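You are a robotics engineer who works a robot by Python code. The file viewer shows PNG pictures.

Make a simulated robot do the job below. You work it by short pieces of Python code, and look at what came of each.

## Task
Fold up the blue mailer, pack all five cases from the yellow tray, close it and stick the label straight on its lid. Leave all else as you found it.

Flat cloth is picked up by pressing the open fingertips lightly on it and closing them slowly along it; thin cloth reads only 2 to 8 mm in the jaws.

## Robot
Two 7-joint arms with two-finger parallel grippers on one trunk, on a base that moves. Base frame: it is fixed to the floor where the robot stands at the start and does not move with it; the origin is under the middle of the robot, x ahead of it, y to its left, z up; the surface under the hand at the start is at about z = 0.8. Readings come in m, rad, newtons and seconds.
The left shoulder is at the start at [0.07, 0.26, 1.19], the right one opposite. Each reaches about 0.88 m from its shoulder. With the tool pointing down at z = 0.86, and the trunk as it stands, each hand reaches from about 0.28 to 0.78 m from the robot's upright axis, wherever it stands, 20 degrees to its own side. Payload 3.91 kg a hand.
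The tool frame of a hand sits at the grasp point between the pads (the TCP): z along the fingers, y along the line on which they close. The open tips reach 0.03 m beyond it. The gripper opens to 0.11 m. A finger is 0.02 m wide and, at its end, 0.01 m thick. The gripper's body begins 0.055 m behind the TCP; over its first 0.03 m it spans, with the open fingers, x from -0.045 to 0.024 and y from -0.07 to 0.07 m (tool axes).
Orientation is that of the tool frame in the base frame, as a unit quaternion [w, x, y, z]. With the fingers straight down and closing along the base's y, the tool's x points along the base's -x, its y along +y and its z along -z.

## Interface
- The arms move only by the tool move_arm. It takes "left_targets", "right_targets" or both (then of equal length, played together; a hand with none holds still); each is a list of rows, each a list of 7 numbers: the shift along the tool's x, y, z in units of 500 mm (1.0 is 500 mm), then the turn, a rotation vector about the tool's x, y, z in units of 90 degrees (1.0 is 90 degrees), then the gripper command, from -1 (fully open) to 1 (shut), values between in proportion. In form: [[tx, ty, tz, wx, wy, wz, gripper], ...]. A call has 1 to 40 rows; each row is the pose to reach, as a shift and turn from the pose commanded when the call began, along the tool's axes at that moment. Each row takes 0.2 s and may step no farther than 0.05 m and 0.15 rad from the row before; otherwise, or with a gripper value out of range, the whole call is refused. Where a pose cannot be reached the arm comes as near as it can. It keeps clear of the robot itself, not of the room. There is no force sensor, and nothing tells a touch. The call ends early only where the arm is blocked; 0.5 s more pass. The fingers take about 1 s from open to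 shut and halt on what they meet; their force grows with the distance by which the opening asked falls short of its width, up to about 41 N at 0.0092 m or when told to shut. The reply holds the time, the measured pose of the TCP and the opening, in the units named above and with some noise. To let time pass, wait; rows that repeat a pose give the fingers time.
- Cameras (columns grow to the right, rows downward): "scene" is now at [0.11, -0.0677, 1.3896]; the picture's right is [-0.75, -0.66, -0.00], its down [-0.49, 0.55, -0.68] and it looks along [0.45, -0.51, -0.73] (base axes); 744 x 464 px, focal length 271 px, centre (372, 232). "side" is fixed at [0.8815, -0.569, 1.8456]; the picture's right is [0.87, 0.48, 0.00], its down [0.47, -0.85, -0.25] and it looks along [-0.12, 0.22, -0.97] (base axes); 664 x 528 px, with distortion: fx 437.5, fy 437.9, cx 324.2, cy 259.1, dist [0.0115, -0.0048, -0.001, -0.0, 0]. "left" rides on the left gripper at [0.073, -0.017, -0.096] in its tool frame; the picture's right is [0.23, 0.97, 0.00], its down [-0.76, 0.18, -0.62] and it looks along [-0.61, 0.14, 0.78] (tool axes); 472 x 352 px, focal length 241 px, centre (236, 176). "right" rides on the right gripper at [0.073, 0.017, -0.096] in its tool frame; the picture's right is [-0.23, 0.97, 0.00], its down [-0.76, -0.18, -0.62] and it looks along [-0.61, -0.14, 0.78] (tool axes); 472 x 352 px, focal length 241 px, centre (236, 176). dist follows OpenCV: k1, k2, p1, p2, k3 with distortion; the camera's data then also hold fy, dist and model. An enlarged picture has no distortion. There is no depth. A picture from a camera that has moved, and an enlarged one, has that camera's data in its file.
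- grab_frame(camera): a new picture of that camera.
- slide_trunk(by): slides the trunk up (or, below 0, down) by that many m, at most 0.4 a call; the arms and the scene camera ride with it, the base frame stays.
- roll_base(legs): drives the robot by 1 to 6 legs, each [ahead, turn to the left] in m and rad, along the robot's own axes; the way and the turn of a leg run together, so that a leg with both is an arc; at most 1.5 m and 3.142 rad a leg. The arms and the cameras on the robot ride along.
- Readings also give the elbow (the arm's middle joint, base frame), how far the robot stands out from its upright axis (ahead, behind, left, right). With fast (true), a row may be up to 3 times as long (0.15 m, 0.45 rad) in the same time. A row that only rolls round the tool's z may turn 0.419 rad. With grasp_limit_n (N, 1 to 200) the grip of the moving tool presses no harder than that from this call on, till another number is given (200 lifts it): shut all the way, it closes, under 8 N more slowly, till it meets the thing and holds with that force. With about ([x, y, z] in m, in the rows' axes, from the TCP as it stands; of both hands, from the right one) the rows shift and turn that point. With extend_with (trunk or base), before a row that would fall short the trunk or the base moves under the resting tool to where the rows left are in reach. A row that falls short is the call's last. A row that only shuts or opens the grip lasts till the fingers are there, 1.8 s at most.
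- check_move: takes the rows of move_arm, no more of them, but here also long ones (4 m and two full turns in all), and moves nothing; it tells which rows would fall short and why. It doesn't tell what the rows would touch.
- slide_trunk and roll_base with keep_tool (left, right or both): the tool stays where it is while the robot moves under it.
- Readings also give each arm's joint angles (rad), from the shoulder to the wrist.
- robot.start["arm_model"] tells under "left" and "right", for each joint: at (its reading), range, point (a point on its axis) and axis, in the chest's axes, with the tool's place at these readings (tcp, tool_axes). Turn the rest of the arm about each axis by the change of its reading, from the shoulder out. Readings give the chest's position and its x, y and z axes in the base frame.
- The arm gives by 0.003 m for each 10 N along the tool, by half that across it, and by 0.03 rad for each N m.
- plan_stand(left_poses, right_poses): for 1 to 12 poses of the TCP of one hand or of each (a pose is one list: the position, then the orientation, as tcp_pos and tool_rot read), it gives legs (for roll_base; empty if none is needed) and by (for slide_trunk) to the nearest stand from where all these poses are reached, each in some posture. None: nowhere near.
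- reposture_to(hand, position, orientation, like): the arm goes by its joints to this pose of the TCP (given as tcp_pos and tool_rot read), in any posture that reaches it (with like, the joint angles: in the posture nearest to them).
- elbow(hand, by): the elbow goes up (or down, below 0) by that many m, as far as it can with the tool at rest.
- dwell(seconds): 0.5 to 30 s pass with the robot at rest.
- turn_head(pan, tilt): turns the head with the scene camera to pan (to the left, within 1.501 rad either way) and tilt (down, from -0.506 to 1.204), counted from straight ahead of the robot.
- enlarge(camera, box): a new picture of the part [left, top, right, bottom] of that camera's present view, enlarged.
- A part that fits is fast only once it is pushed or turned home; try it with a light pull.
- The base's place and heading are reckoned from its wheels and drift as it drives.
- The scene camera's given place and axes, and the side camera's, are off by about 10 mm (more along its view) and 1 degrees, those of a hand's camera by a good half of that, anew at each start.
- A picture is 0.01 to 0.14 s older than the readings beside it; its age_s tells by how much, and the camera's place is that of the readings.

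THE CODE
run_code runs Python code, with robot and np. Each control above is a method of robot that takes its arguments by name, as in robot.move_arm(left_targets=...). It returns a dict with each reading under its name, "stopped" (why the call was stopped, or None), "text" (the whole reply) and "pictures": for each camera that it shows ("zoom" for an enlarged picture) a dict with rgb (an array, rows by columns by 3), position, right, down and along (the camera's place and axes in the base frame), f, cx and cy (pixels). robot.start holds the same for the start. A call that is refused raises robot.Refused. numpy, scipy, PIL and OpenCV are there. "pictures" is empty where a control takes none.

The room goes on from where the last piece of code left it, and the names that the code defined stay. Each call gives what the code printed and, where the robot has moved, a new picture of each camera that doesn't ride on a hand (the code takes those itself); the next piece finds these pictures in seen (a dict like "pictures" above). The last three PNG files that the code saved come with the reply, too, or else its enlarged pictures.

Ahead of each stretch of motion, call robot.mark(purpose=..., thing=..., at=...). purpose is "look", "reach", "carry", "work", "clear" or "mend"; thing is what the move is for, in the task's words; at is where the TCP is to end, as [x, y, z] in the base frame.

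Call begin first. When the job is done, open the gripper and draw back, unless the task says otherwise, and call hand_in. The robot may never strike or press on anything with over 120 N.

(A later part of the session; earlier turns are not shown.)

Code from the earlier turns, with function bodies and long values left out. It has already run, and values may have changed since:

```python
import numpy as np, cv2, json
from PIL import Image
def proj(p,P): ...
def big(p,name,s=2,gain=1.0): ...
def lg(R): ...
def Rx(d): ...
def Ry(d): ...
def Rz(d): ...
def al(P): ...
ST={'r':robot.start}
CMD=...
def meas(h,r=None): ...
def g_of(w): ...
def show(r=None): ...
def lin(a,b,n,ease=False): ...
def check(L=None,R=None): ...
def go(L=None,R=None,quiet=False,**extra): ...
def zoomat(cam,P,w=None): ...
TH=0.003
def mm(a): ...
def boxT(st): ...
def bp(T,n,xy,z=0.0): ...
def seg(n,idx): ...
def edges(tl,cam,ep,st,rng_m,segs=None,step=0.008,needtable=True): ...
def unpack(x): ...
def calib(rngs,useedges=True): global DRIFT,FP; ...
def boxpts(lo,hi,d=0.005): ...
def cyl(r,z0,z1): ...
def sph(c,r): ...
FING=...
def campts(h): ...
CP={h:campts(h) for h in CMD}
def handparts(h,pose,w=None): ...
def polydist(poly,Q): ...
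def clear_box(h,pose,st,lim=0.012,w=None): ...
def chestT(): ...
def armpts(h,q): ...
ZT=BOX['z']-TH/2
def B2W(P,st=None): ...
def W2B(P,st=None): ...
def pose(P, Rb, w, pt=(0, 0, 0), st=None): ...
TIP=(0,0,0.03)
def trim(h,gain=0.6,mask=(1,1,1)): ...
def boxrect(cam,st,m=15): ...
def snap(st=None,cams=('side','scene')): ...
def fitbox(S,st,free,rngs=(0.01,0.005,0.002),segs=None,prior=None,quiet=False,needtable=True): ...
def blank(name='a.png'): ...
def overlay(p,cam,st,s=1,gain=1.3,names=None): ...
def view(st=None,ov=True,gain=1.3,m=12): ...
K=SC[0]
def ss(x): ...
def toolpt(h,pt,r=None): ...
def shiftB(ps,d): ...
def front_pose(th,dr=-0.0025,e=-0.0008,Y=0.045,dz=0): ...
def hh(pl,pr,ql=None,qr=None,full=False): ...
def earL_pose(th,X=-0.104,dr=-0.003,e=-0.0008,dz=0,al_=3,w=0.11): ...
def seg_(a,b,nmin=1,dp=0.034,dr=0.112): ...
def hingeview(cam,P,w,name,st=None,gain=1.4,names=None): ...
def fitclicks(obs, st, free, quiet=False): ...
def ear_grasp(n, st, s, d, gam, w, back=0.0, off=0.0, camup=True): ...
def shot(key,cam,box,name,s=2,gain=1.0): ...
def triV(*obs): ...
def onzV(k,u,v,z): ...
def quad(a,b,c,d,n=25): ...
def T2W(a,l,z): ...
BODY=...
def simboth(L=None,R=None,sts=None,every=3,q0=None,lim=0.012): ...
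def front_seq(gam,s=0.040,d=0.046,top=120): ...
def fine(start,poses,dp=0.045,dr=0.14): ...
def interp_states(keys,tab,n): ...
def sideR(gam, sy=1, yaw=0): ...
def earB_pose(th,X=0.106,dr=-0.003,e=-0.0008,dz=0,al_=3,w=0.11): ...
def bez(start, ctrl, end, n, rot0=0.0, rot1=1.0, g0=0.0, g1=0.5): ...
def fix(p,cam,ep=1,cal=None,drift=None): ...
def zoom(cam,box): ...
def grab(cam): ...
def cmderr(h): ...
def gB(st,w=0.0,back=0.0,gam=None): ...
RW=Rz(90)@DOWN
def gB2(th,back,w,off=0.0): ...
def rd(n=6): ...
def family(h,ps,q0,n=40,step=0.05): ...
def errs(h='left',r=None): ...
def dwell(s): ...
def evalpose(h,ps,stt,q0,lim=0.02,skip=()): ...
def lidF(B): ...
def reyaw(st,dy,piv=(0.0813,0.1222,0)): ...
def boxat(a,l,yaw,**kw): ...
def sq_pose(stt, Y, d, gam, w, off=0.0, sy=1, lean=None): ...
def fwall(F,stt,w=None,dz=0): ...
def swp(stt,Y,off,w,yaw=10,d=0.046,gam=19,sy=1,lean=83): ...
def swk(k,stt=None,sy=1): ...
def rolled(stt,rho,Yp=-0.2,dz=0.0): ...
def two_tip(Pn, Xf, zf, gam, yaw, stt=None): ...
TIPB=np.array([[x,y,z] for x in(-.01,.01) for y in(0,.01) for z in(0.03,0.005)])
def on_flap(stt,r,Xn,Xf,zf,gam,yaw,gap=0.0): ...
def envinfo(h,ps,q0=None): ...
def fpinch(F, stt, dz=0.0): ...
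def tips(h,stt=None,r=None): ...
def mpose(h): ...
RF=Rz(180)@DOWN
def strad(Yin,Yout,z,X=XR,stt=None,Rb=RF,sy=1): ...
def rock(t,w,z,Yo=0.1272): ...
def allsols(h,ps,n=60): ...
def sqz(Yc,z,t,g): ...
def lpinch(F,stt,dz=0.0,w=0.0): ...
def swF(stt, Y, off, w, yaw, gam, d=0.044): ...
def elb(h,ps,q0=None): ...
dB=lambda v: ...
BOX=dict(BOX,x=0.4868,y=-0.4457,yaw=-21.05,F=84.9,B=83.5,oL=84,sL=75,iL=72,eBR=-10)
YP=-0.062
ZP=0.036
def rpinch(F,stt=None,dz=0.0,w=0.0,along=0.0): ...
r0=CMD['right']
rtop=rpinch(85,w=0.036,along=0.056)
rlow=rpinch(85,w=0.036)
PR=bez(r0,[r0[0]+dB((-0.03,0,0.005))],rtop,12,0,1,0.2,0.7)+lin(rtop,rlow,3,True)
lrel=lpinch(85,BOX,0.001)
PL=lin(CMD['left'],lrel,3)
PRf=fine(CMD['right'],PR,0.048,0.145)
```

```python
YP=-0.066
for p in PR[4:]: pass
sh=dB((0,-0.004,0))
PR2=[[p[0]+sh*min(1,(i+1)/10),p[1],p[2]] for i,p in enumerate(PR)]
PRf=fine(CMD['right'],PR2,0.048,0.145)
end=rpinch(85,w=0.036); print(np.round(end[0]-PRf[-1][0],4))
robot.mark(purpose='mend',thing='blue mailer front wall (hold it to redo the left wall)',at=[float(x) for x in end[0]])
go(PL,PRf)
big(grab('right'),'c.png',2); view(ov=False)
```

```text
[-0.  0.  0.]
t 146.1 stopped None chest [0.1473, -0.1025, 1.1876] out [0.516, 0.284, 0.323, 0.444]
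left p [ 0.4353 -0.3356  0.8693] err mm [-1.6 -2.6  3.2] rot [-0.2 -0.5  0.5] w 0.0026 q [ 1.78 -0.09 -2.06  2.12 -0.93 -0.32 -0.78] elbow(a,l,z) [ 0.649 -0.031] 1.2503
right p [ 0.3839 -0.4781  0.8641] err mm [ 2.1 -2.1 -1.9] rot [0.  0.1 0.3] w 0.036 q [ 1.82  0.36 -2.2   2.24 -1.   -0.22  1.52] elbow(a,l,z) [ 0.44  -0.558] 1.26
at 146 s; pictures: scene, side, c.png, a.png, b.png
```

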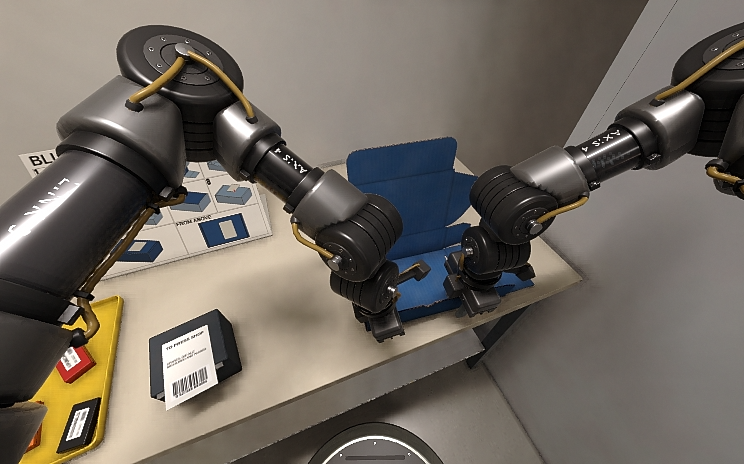

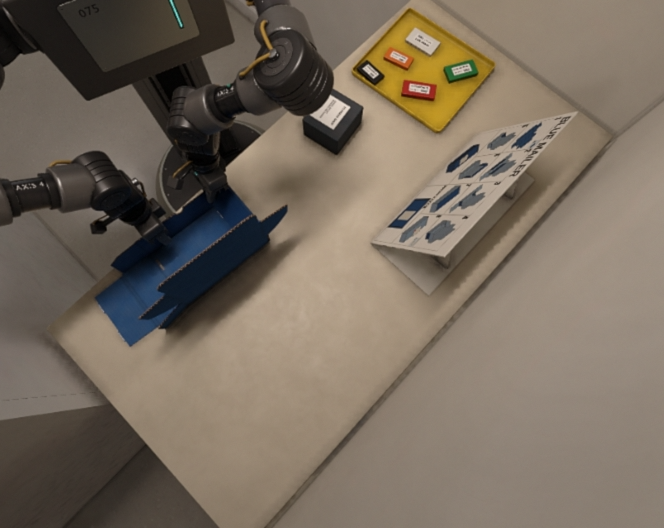

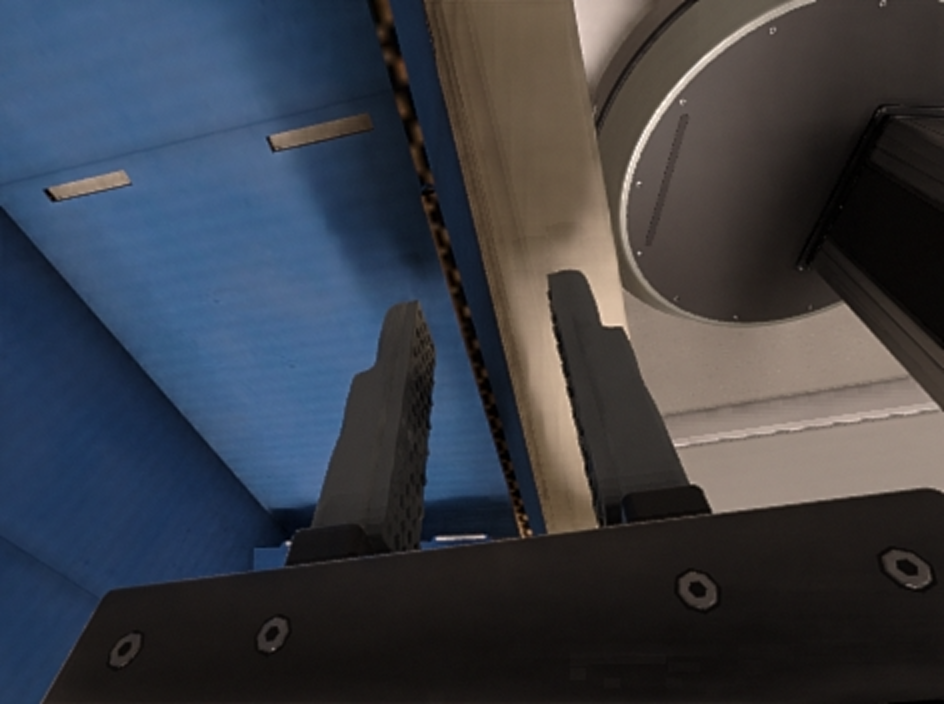

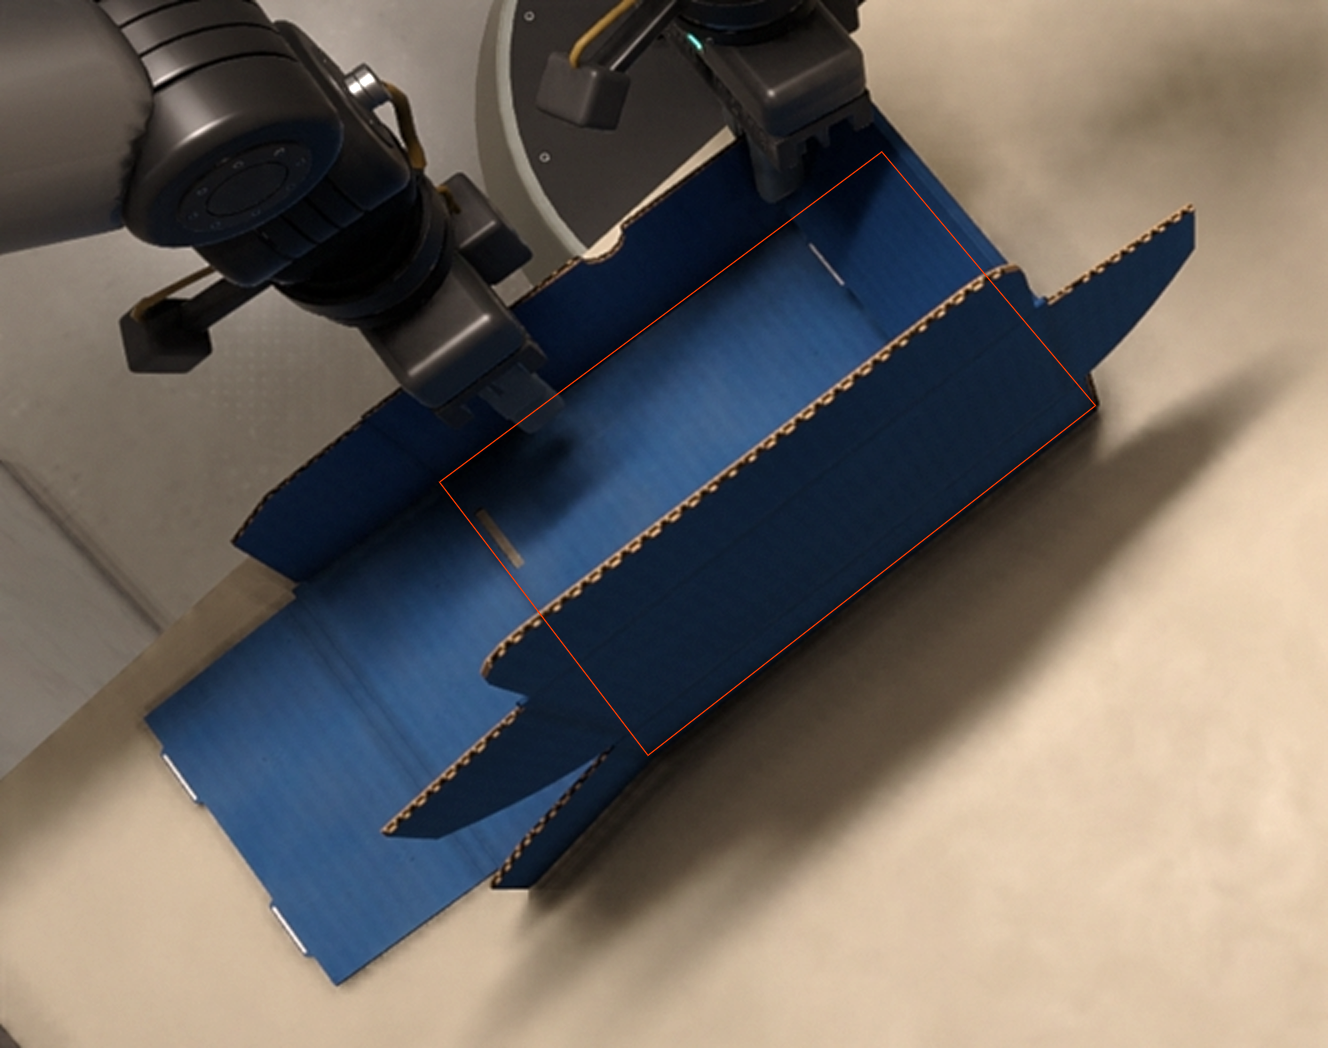

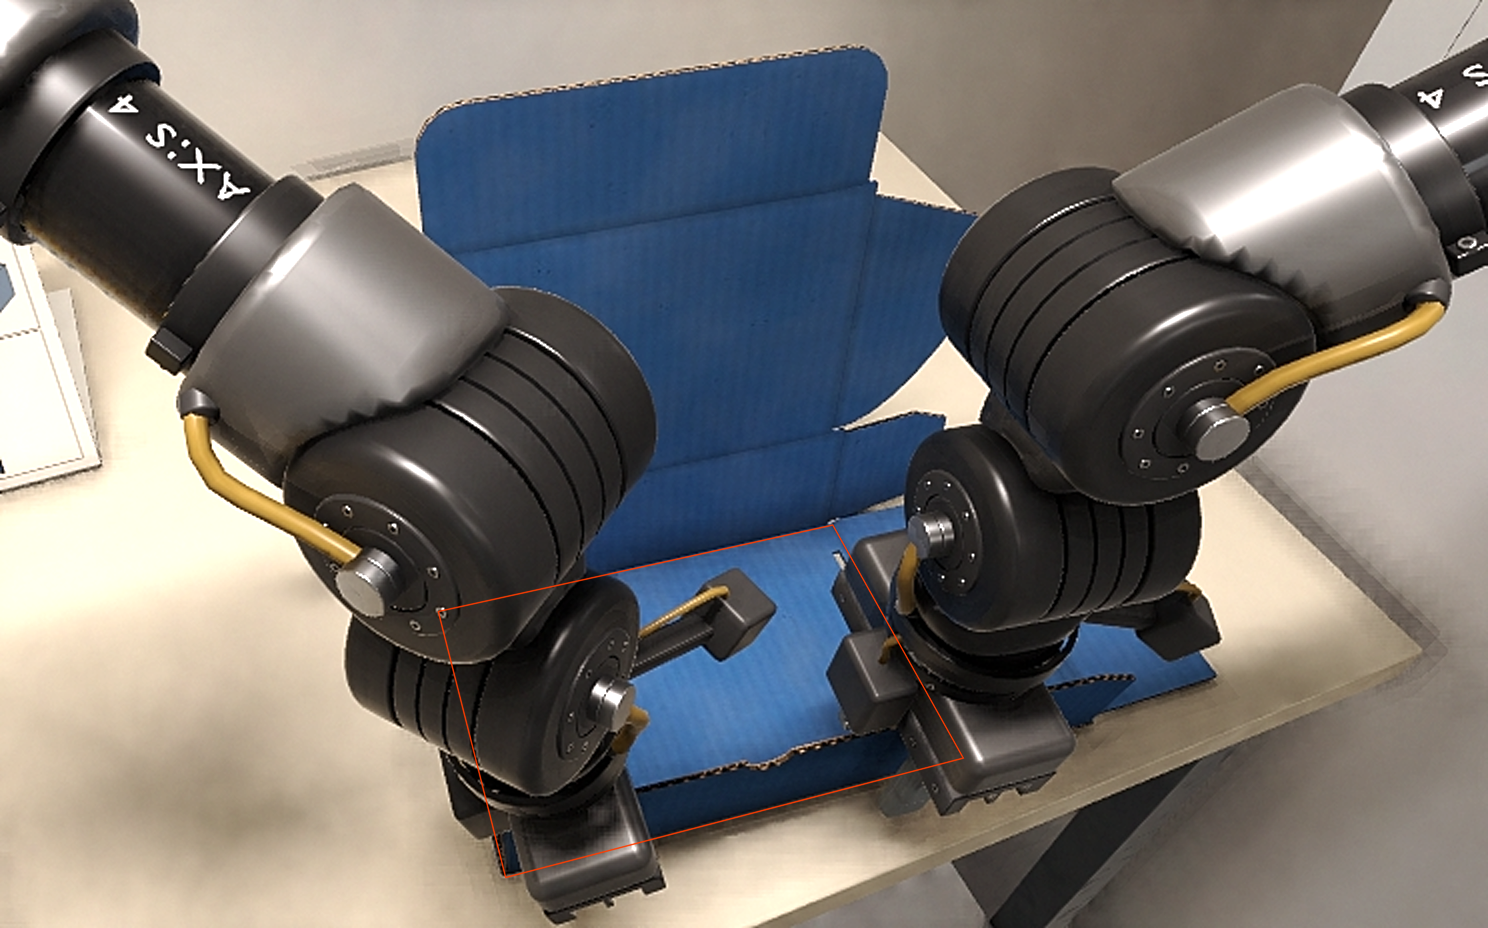

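```python
print(np.round(FING.min(0),4),np.round(FING.max(0),4),np.round(BODY.min(0),4),np.round(BODY.max(0),4),np.round(CP['left'].min(0),3),np.round(CP['left'].max(0),3))
p,R=meas('left')
z=zoomat('side',p+R@np.array([0,0,-0.03]),90); big(z,'a.png',1.5,1.8)
p2,R2=meas('right')
z=zoomat('side',p2+R2@np.array([0,0,-0.03]),100); big(z,'b.png',1.5,1.8)
big(grab('left'),'c.png',2,1.5)
```

```text
[-0.014  0.    -0.07 ] [0.014 0.016 0.03 ] [-0.0548 -0.057  -0.2448] [ 0.0548  0.057  -0.055 ] [ 0.03  -0.039 -0.135] [ 0.102  0.001 -0.085]
at 146 s; pictures: a.png, b.png, c.png
```

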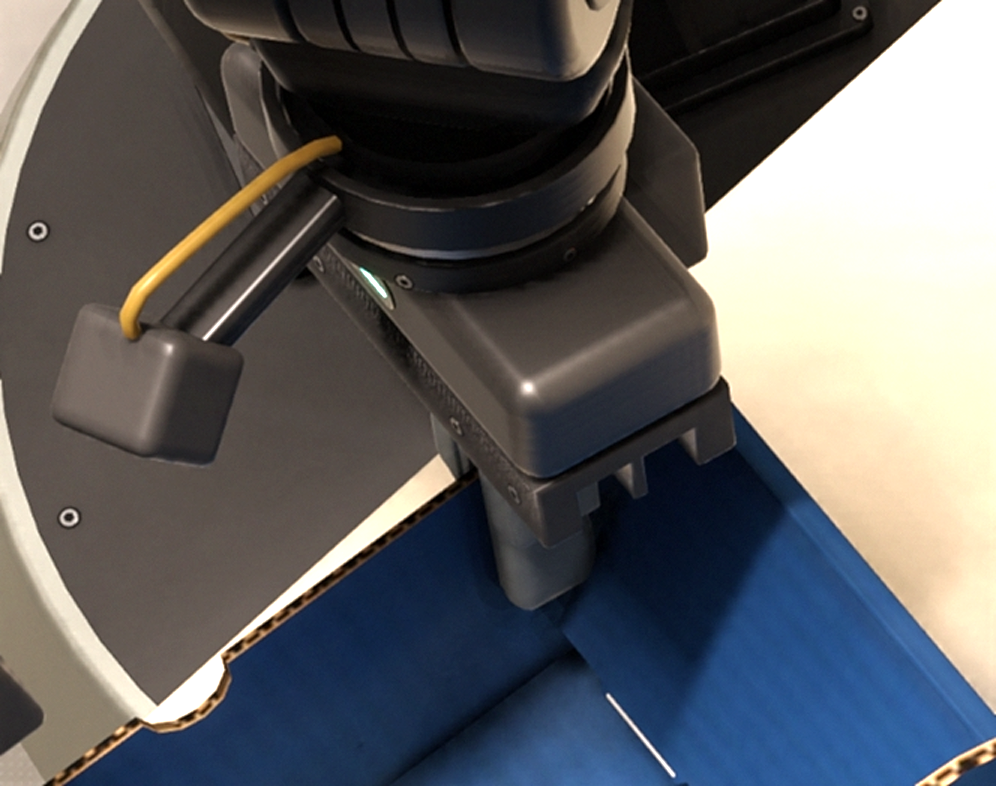

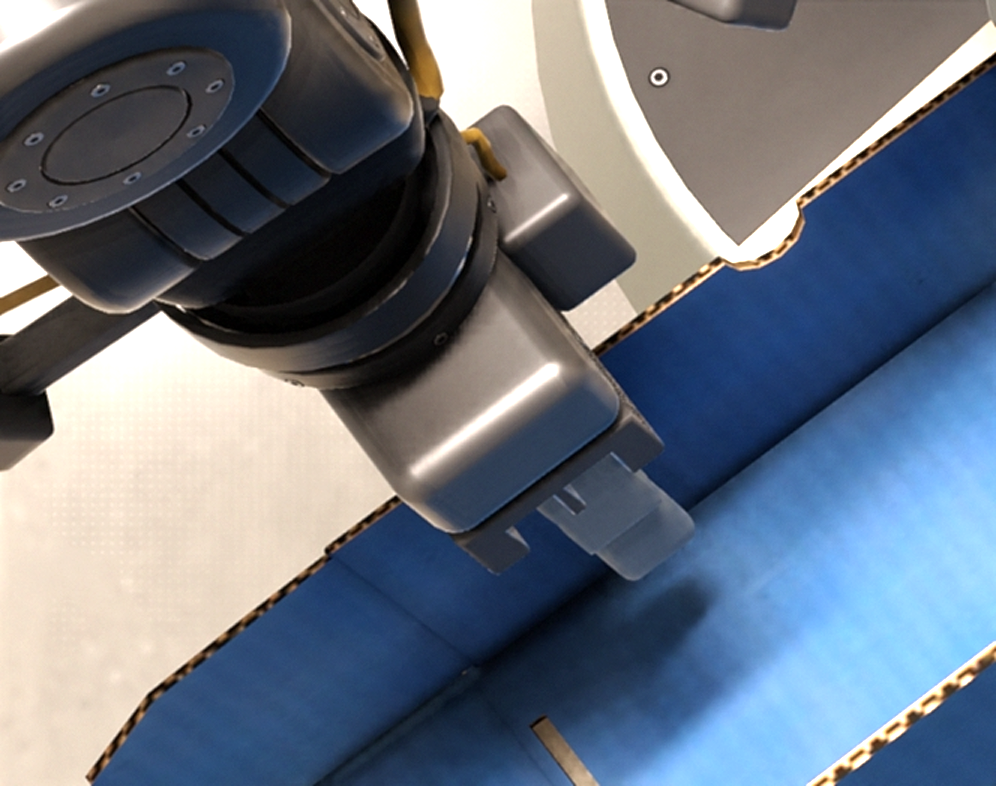

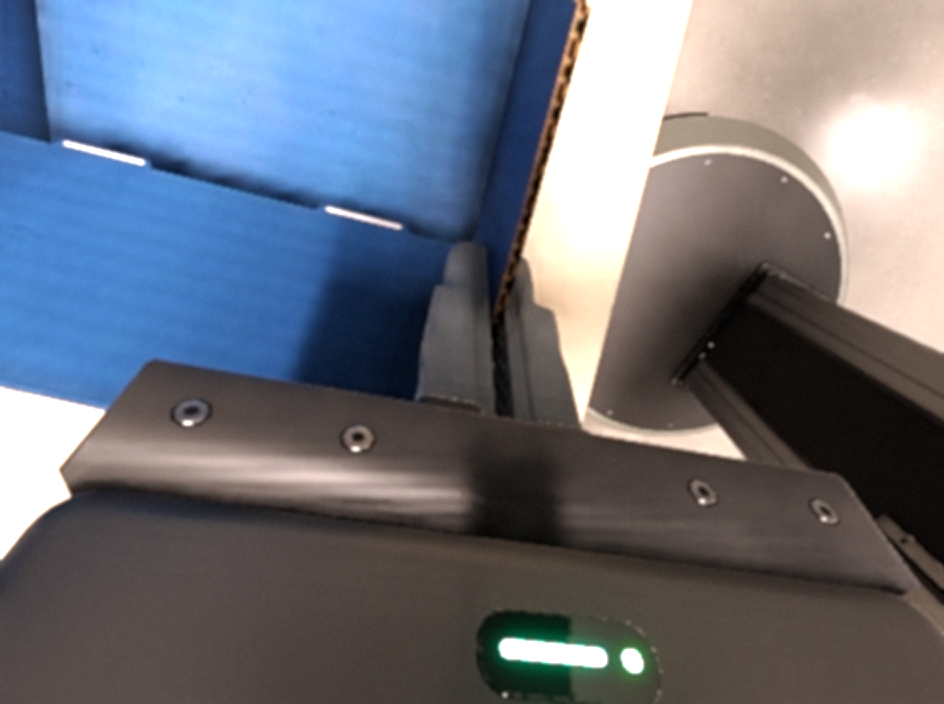

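```python
def push(Xf,Y,z,t,lean,w,stt=None,sy=1):
    # far finger's outward side corner (pad face) at (Xf,Y,z); t tilt toward the lid, lean toward the box's middle
    Rb=Ry(t)@Rx(sy*lean)@RW
    return pose((Xf,sy*Y,z),Rb,w,(-sy*0.01,-w/2,0.03),stt or BOX)
def kp(ps,w=None):
    w=(1-ps[2])*0.055 if w is None else w
    f=lambda q: np.round(W2B(ps[0]+ps[1]@np.array(q)),4)
    return dict(tip=f((-0.01,-w/2,0.03)),low=f((0.01,-w/2-0.01,0.03))[2],rail=f((-0.016,-0.057,-0.055)))
p,R=meas('left'); print(kp([p,R,1.0],0.003),kp(CMD['left'],0.003))
W0=0.046
L0=[CMD['left'][0],CMD['left'][1],g_of(W0)]; print(kp(L0))
keys=[push(-0.064,0.096,0.030,6,-7,W0),push(-0.066,0.103,0.025,17,0,W0),push(-0.067,0.112,0.026,25,4.5,W0),push(-0.067,0.1255,0.028,25,4.5,W0)]
for k in keys: print(kp(k))
PL=fine(L0,keys,0.008,0.11); print(len(PL))
st2=dict(BOX,F=88,oL=90,sL=85,iL=95,B=85)
PRr=lin(rpinch(85),rpinch(88,dz=-0.003),4)
q=simboth(PL,PRr,[st2],every=2,lim=0.02)
r=check(PL,PRr)
pe=push(-0.067,0.1177,0.0165,25,4.5,W0); print(kp(pe),clear_box('left',pe,st2,0.02),hh(pe,PRr[-1],q['left'],q['right'],True))
```

```text
{'tip': array([-0.0831,  0.0867,  0.0378]), 'low': np.float64(0.0436), 'rail': array([-0.0359,  0.1136,  0.1238])} {'tip': array([-0.0828,  0.0897,  0.0346]), 'low': np.float64(0.0403), 'rail': array([-0.0346,  0.1161,  0.1201])}
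{'tip': array([-0.0614,  0.0897,  0.0365]), 'low': np.float64(0.0422), 'rail': array([-0.0346,  0.1161,  0.1201])}
{'tip': array([-0.064,  0.096,  0.03 ]), 'low': np.float64(0.0314), 'rail': array([-0.0214,  0.1123,  0.1096])}
{'tip': array([-0.066,  0.103,  0.025]), 'low': np.float64(0.0221), 'rail': array([-0.0086,  0.109 ,  0.0963])}
{'tip': array([-0.067,  0.112,  0.026]), 'low': np.float64(0.0204), 'rail': array([-0.0002,  0.1113,  0.0889])}
{'tip': array([-0.067 ,  0.1255,  0.028 ]), 'low': np.float64(0.0224), 'rail': array([-0.0002,  0.1248,  0.0909])}
10
0  hh 0.025  l q[ 1.8 -0.1 -2.1  2.1 -0.9 -0.2 -0.8] {'f-:F': 18.9, 'f-:eFL': 20.0, 'f-:sL': 17.1, 'f-:iL': 15.7} r q[ 1.8  0.4 -2.2  2.2 -1.  -0.2  1.5] {'f+:F': -0.1, 'f-:F': -1.5}
2  hh 0.019  l q[ 1.8 -0.  -2.   2.  -0.9 -0.  -0.9] {'f+:F': 19.3, 'f-:F': 16.9, 'f-:eFL': 18.9, 'f-:sL': 16.3, 'f-:iL': 14.8} r q[ 1.8  0.4 -2.2  2.2 -1.  -0.2  1.5] {'f+:F': -1.0, 'f-:F': -1.0}
4  hh 0.014  l q[ 1.7 -0.  -2.   1.9 -0.9  0.2 -1. ] {'f+:F': 14.1, 'f-:F': 15.5, 'f-:eFL': 18.2, 'f-:sL': 15.8, 'f-:iL': 14.4, 'body:sL': 18.9} r q[ 1.8  0.4 -2.2  2.2 -1.  -0.1  1.5] {'f+:F': -1.4, 'f-:F': -1.4}
6  hh 0.020  l q[ 1.7 -0.1 -2.1  1.7 -0.9  0.4 -1.1] {'f+:F': 9.0, 'f+:eFL': 18.6, 'f+:sL': 19.6, 'f+:iL': 19.0, 'f-:base': 18.1, 'f-:F': 14.0, 'f-:eFL': 13.5, 'f-:oL': 16.5, 'f-:sL': 13.2, 'f-:iL': 9.9, 'body:oL': 14.5, 'body:sL': 11.2, 'body:iL': 12.7} r q[ 1.8  0.4 -2.2  2.2 -1.  -0.1  1.5] {'f+:F': -1.4, 'f-:F': -1.4}
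8  hh 0.029  l q[ 1.7 -0.  -2.1  1.7 -0.9  0.5 -1.2] {'f+:F': 7.1, 'f+:eFL': 10.6, 'f+:oL': 12.7, 'f+:sL': 12.8, 'f+:iL': 13.1, 'f-:base': 18.4, 'f-:F': 13.1, 'f-:eFL': 2.2, 'f-:oL': 5.2, 'f-:sL': 4.5, 'f-:iL': -1.4, 'body:oL': 10.7, 'body:sL': 8.3, 'body:iL': 9.5} r q[ 1.8  0.4 -2.2  2.2 -1.  -0.1  1.5] {'f+:F': -1.4, 'f-:F': -1.4}
9  hh 0.033  l q[ 1.7 -0.  -2.1  1.7 -0.9  0.5 -1.2] {'f+:F': 7.6, 'f+:eFL': 9.8, 'f+:oL': 10.1, 'f+:sL': 12.7, 'f+:iL': 13.4, 'f-:base': 19.4, 'f-:F': 13.2, 'f-:eFL': -1.5, 'f-:oL': -1.4, 'f-:sL': -1.3, 'f-:iL': -1.5, 'body:oL': 11.0, 'body:sL': 8.6, 'body:iL': 10.1} r q[ 1.8  0.4 -2.2  2.2 -1.  -0.1  1.5] {'f+:F': -1.4, 'f-:F': -1.4}
every row is in reach
{'tip': array([-0.067 ,  0.1177,  0.0165]), 'low': np.float64(0.0109), 'rail': array([-0.0002,  0.117 ,  0.0794])} {'f+:F': 2.8, 'f+:eFL': 8.5, 'f+:oL': 11.4, 'f+:sL': 9.6, 'f+:iL': 9.4, 'f-:base': 7.9, 'f-:F': 12.8, 'f-:eFL': 3.2, 'f-:oL': 6.2, 'f-:sL': 3.0, 'f-:iL': -0.3, 'f-:table': 10.9, 'body:eBL': 15.2, 'body:eFL': 16.6, 'body:oL': 0.2, 'body:sL': -1.4, 'body:iL': -0.2} [(np.float64(0.028), 'cam', 'body'), (np.float64(0.055), 'cam', 'f-'), (np.float64(0.059), 'arm', 'arm')]
at 146 s; pictures: scene, side
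```

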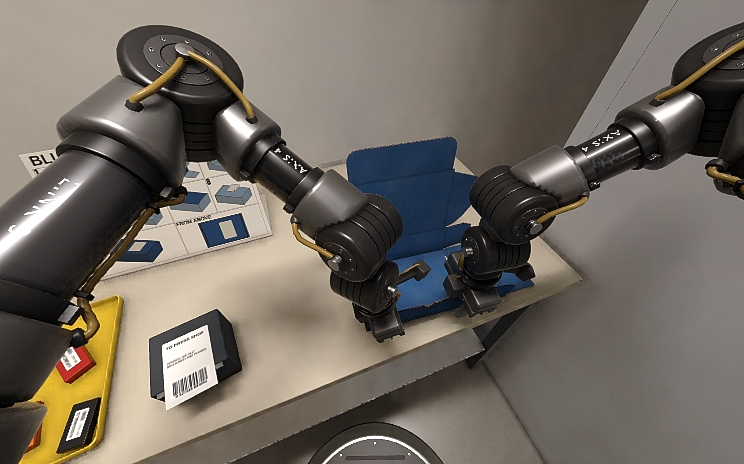

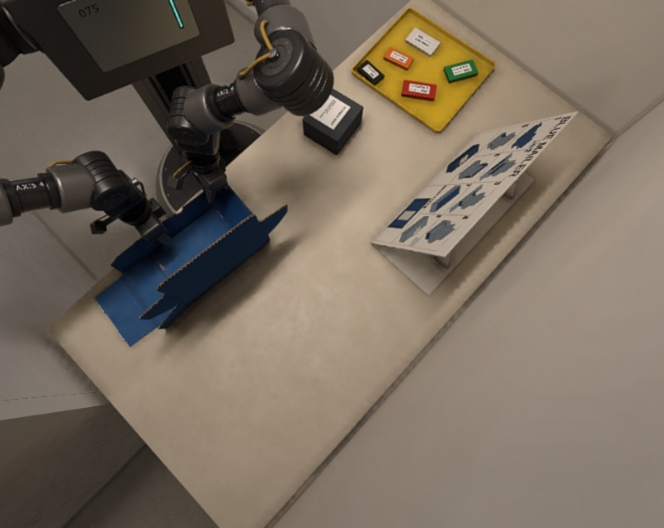

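```python
W0=0.048
L0=[CMD['left'][0],CMD['left'][1],g_of(W0)]
keys=[push(-0.064,0.097,0.031,12,-12,W0),push(-0.067,0.104,0.026,23,-5,W0),push(-0.068,0.113,0.026,25,4.5,W0)]
PL=fine(L0,keys,0.02,0.11); print(len(PL))
PRr=lin(rpinch(85),rpinch(89,dz=-0.003),4)
q=simboth(PL,PRr,[dict(st2,F=89)],every=1,lim=0.012)
go(None,[[CMD['right'][0],CMD['right'][1],1.0]],quiet=True)
robot.mark(purpose='mend',thing='blue mailer left inner wall',at=[float(x) for x in keys[-1][0]])
go([L0],None)
print(errs('left'),errs('right'))
S=snap(); st=fitbox(S,dict(BOX),['x','y','yaw','F','B'],needtable=False)
big(grab('left'),'c.png',2,1.5)
```

```text
8
0  hh 0.030  l q[ 1.8 -0.  -2.   2.1 -0.9 -0.2 -0.9] {} r q[ 1.8  0.4 -2.2  2.2 -1.  -0.2  1.5] {'f+:F': 0.3, 'f-:F': -1.5}
1  hh 0.031  l q[ 1.7  0.  -2.   2.  -0.8 -0.1 -0.9] {'f-:iL': 11.4} r q[ 1.8  0.4 -2.2  2.2 -1.  -0.2  1.5] {'f+:F': -0.3, 'f-:F': -1.3}
2  hh 0.032  l q[ 1.7  0.1 -2.   2.  -0.8  0.  -1. ] {'f-:sL': 10.2, 'f-:iL': 8.8} r q[ 1.8  0.4 -2.2  2.2 -1.  -0.1  1.5] {'f+:F': -0.9, 'f-:F': -0.9}
3  hh 0.030  l q[ 1.7  0.1 -2.   1.9 -0.8  0.1 -1. ] {'f-:sL': 9.7, 'f-:iL': 8.2} r q[ 1.8  0.3 -2.2  2.2 -1.  -0.1  1.5] {'f+:F': -1.4, 'f-:F': -1.4}
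4  hh 0.030  l q[ 1.7  0.1 -2.   1.9 -0.8  0.2 -1.1] {'f-:sL': 9.3, 'f-:iL': 7.8} r q[ 1.8  0.3 -2.2  2.2 -1.  -0.1  1.5] {'f+:F': -1.4, 'f-:F': -1.4}
5  hh 0.032  l q[ 1.7  0.  -2.   1.8 -0.8  0.3 -1.1] {'f+:F': 11.4, 'f-:eFL': 11.7, 'f-:sL': 7.8, 'f-:iL': 7.6, 'body:oL': 10.2, 'body:sL': 8.6, 'body:iL': 10.0} r q[ 1.8  0.3 -2.2  2.2 -1.  -0.1  1.5] {'f+:F': -1.4, 'f-:F': -1.4}
6  hh 0.027  l q[ 1.7 -0.  -2.1  1.7 -0.9  0.4 -1.1] {'f+:F': 11.1, 'f-:sL': 8.6, 'f-:iL': 8.6, 'body:oL': 10.4, 'body:sL': 8.3, 'body:iL': 9.8} r q[ 1.8  0.3 -2.2  2.2 -1.  -0.1  1.5] {'f+:F': -1.4, 'f-:F': -1.4}
7  hh 0.022  l q[ 1.7 -0.1 -2.1  1.7 -0.9  0.5 -1.1] {'f+:F': 10.8, 'f-:F': 11.7, 'f-:eFL': 7.9, 'f-:oL': 10.9, 'f-:sL': 9.6, 'f-:iL': 4.4, 'body:oL': 10.7, 'body:sL': 8.1, 'body:iL': 9.4} r q[ 1.8  0.3 -2.2  2.2 -1.  -0.1  1.5] {'f+:F': -1.4, 'f-:F': -1.4}
t 147.9 stopped None chest [0.1475, -0.1027, 1.1876] out [0.517, 0.284, 0.323, 0.441]
left p [ 0.4333 -0.3335  0.8686] err mm [-3.6 -0.5  2.5] rot [ 0.3  0.9 -0.1] w 0.0471 q [ 1.77 -0.08 -2.05  2.12 -0.92 -0.3  -0.8 ] elbow(a,l,z) [ 0.653 -0.027] 1.2473
right p [ 0.3862 -0.4777  0.8648] err mm [ 4.4 -1.7 -1.2] rot [-0.8 -0.6 -1.4] w 0.0039 q [ 1.82  0.35 -2.2   2.24 -1.   -0.24  1.56] elbow(a,l,z) [ 0.443 -0.554] 1.2578
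[147.9   -3.14  -1.76   2.45  -0.04   0.95  -0.15] [147.9    4.69   0.    -1.24  -0.5   -0.88  -1.43]
n {'F': 22, 'tuck': 43, 'eBL': 5, 'eFL': 10, 'wL': 9, 'eFR': 10, 'wR': 1, 'iR': 23, 'eBR': 7} med mm 0.62 {'x': 0.4978, 'y': -0.4497, 'yaw': -26.5037, 'F': 83.706, 'B': 82.3678}
at 148 s; pictures: scene, side, c.png
```

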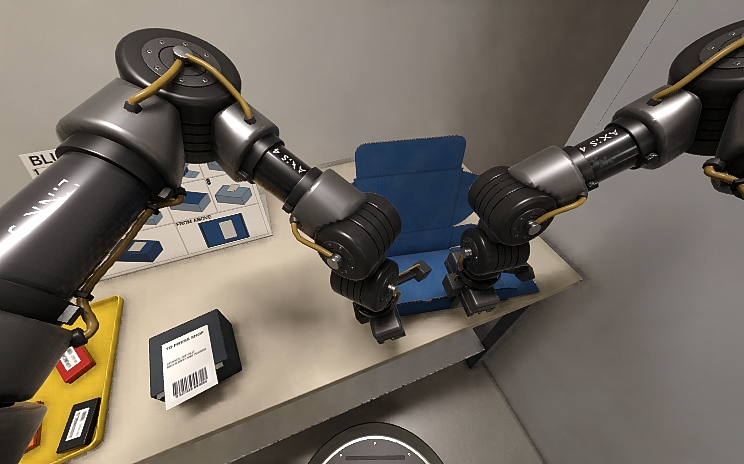

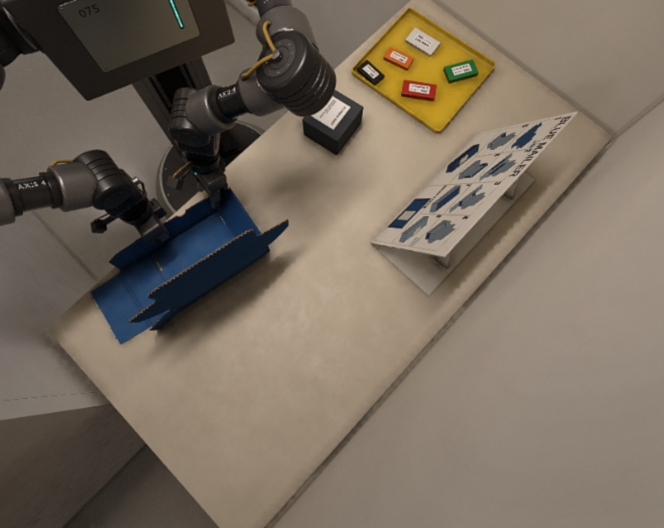

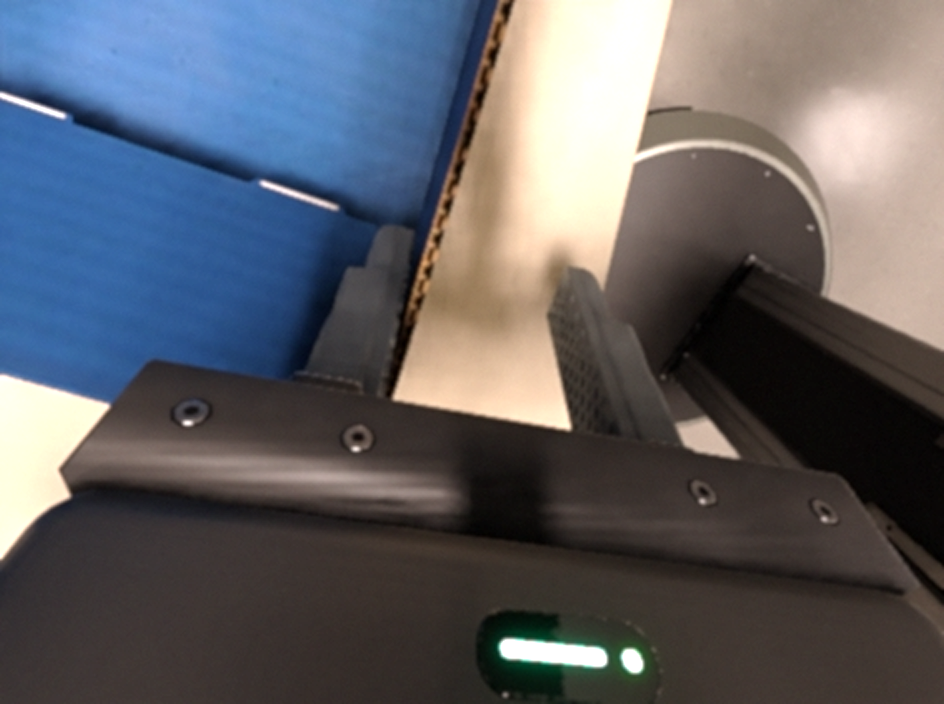

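```python
keys=[push(-0.065,0.097,0.030,12,-12,W0),push(-0.068,0.104,0.025,23,-5,W0),push(-0.069,0.113,0.026,25,4.5,W0)]
PL=fine(CMD['left'],keys,0.02,0.11)
PRr=[rpinch(85)]*2+lin(rpinch(85),rpinch(89,dz=-0.003),4)
go(PL,PRr)
print(errs('left'),errs('right'))
S=snap(); st=fitbox(S,dict(st,yaw=-24,x=0.493),['x','y','yaw','F','B'],needtable=False)
p,R=meas('left'); print(W2B(p+R@np.array([-0.01,-W0/2,0.03]),st))
big(grab('left'),'c.png',2,1.5)
hingeview('side',B2W((-0.02,0.1,0.05),st),130,'a.png',st,1.6,['base'])
```

```text
t 150.0 stopped None chest [0.147, -0.1023, 1.1907] out [0.513, 0.284, 0.324, 0.439]
left p [ 0.4482 -0.3266  0.8651] err mm [-1.6 -3.   2.3] rot [-0.6  0.7  0.2] w 0.0482 q [ 1.71 -0.06 -2.08  1.69 -0.92  0.51 -1.14] elbow(a,l,z) [ 0.658 -0.021] 1.2266
right p [ 0.3872 -0.4791  0.864 ] err mm [ 1.2 -1.5  0.7] rot [-0.1 -0.2 -0.1] w 0.0025 q [ 1.81  0.35 -2.2   2.18 -1.   -0.13  1.49] elbow(a,l,z) [ 0.443 -0.554] 1.2601
[150.    -0.36  -3.39   2.28  -0.8    0.46   0.24] [150.     1.63  -0.95   0.73  -0.02  -0.24  -0.14]
n {'F': 19, 'tuck': 48, 'eBL': 1, 'wL': 32, 'eFR': 15, 'wR': 9, 'iR': 36, 'eFL': 1, 'eBR': 1} med mm 0.23 {'x': 0.4878, 'y': -0.4456, 'yaw': -21.5049, 'F': 88.9103, 'B': 83.4158}
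[-0.0714  0.1081  0.028 ]
at 150 s; pictures: scene, side, c.png, a.png
```

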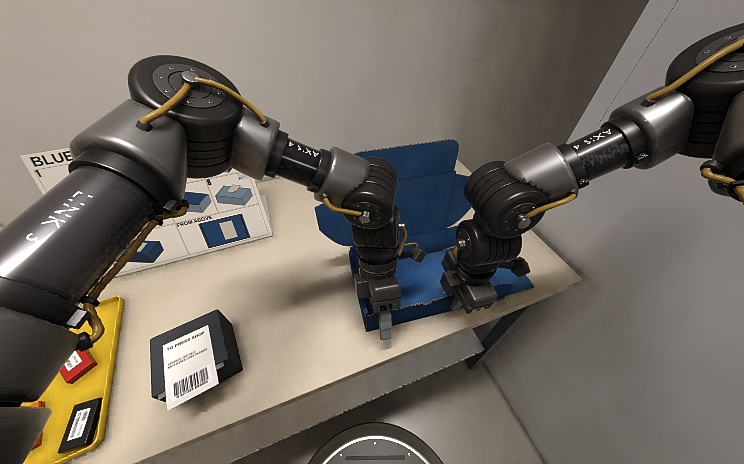

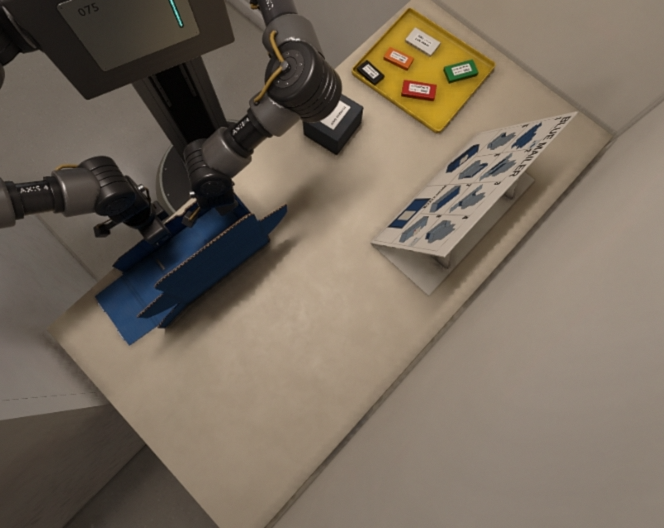

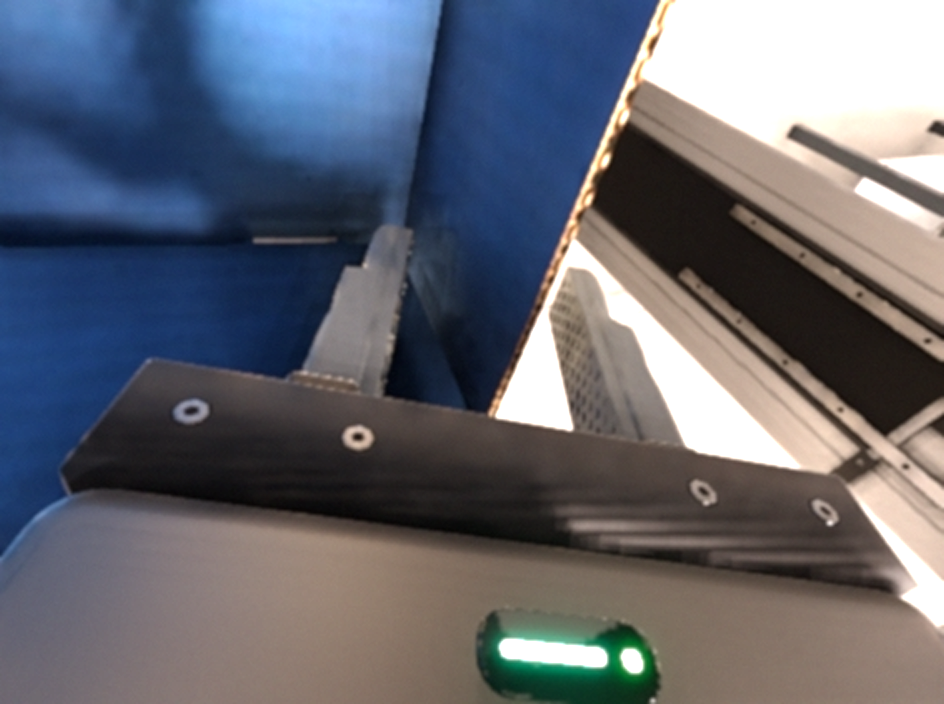

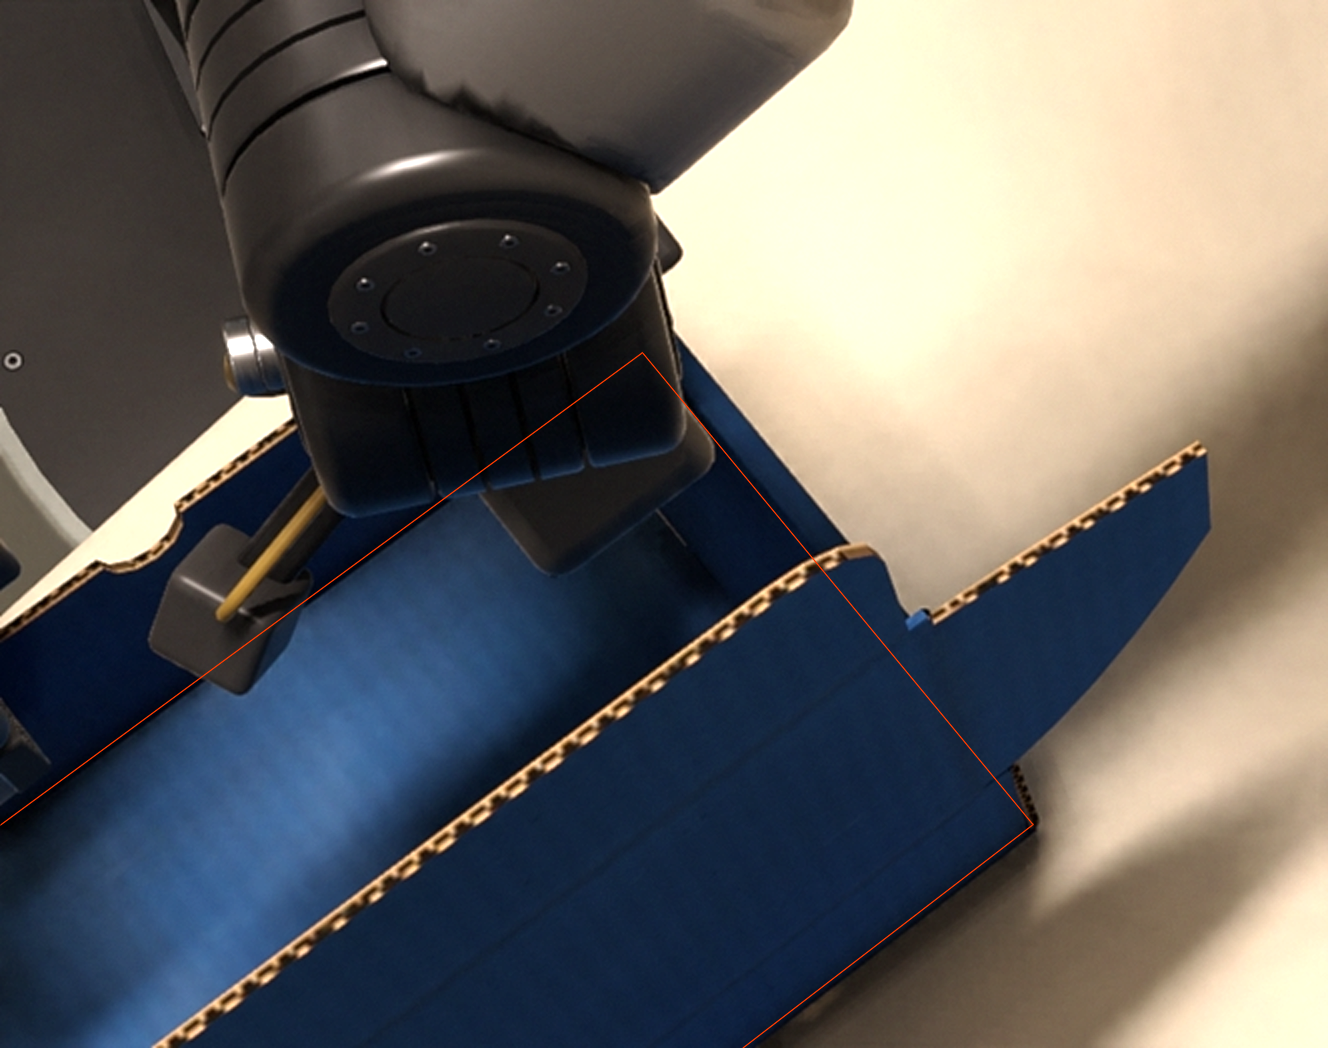

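```python
BOX.update({k:st[k] for k in('x','y','yaw','F','B')})
def tabview(name,cam='left',P=(-0.04,0.113,0.004),w=90,gain=2.2,sy=1,lines=(0.1164,0.1177),s=2):
    z=zoomat(cam,B2W(P),w); q=fix(z,cam); im=np.clip(cv2.resize(z['rgb'],None,fx=s,fy=s,interpolation=cv2.INTER_CUBIC)*gain,0,255).astype(np.uint8)
    for Y,col in zip(lines,((255,0,0),(0,255,0),(255,255,0))):
        for X0 in(-0.066,-0.02):
            uv=(proj(q,B2W(np.array([[X0,sy*Y,0.003],[X0+0.006,sy*Y,0.003]])))+0.5)*s-0.5; cv2.polylines(im,[np.round(uv*16).astype(np.int32)],False,col,1,cv2.LINE_AA,4)
    Image.fromarray(im).save(name); return q
q=tabview('a.png',lines=(0.1164,0.1177,0.110))
def onZ(q,uv,z):
    d=q['along']+(uv[0]-q['cx'])/q['f']*np.array(q['right'])+(uv[1]-q['cy'])/q['f']*np.array(q['down']); o=np.array(q['position']); return o+d*(ZT+z-o[2])/d[2]
def stripe(q,z=0.0045):
    g=q['rgb'].astype(float); r=cv2.GaussianBlur(g[...,0],(0,0),1.5); H,W=r.shape
    return r
print(W2B(q['position']))
```

```text
[-0.017   0.0161  0.1473]
at 150 s; pictures: a.png
```

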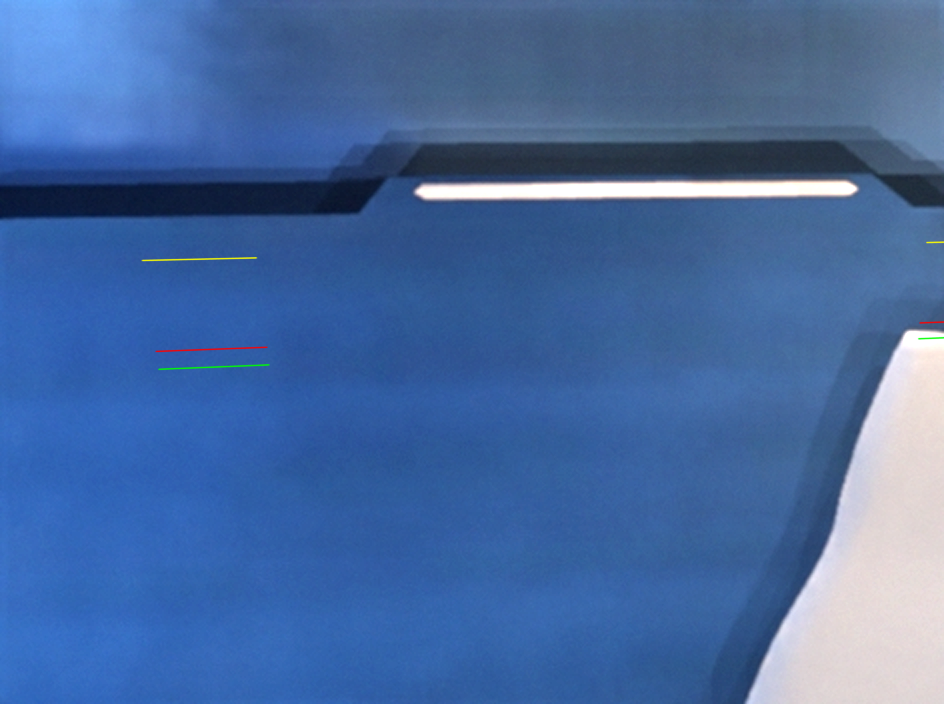

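```python
k=push(-0.069,0.127,0.028,25,4.5,W0)
robot.mark(purpose='work',thing='blue mailer left inner wall',at=[float(x) for x in k[0]])
go(lin(CMD['left'],k,4),None,quiet=True)
print(errs('left'),errs('right'),ST['r']['right_gripper_width'])
S=snap(); st=fitbox(S,dict(BOX),['x','y','yaw','F','B'],needtable=False); BOX0=dict(BOX); BOX.update({k_:st[k_] for k_ in('x','y','yaw','F','B')})
p,R=meas('left'); print(kp([p,R,0],W0))
q=tabview('a.png',lines=(0.1164,0.1177,0.110)); big(grab('left'),'c.png',2,1.5)
```

```text
[151.2   -0.52  -6.41   1.88  -1.14   0.22   0.53] [151.2   -0.08   2.05  -0.07  -0.18  -0.27   0.18] 0.0025
n {'F': 19, 'tuck': 50, 'wL': 29, 'eFR': 15, 'wR': 8, 'iR': 33, 'eBL': 3, 'eFL': 1, 'iL': 1, 'eBR': 1} med mm 0.24 {'x': 0.4875, 'y': -0.4435, 'yaw': -20.973, 'F': 89.0505, 'B': 84.0727}
{'tip': array([-0.0676,  0.1188,  0.0296]), 'low': np.float64(0.0243), 'rail': array([-0.0015,  0.1194,  0.0926])}
at 151 s; pictures: scene, side, a.png, c.png
```

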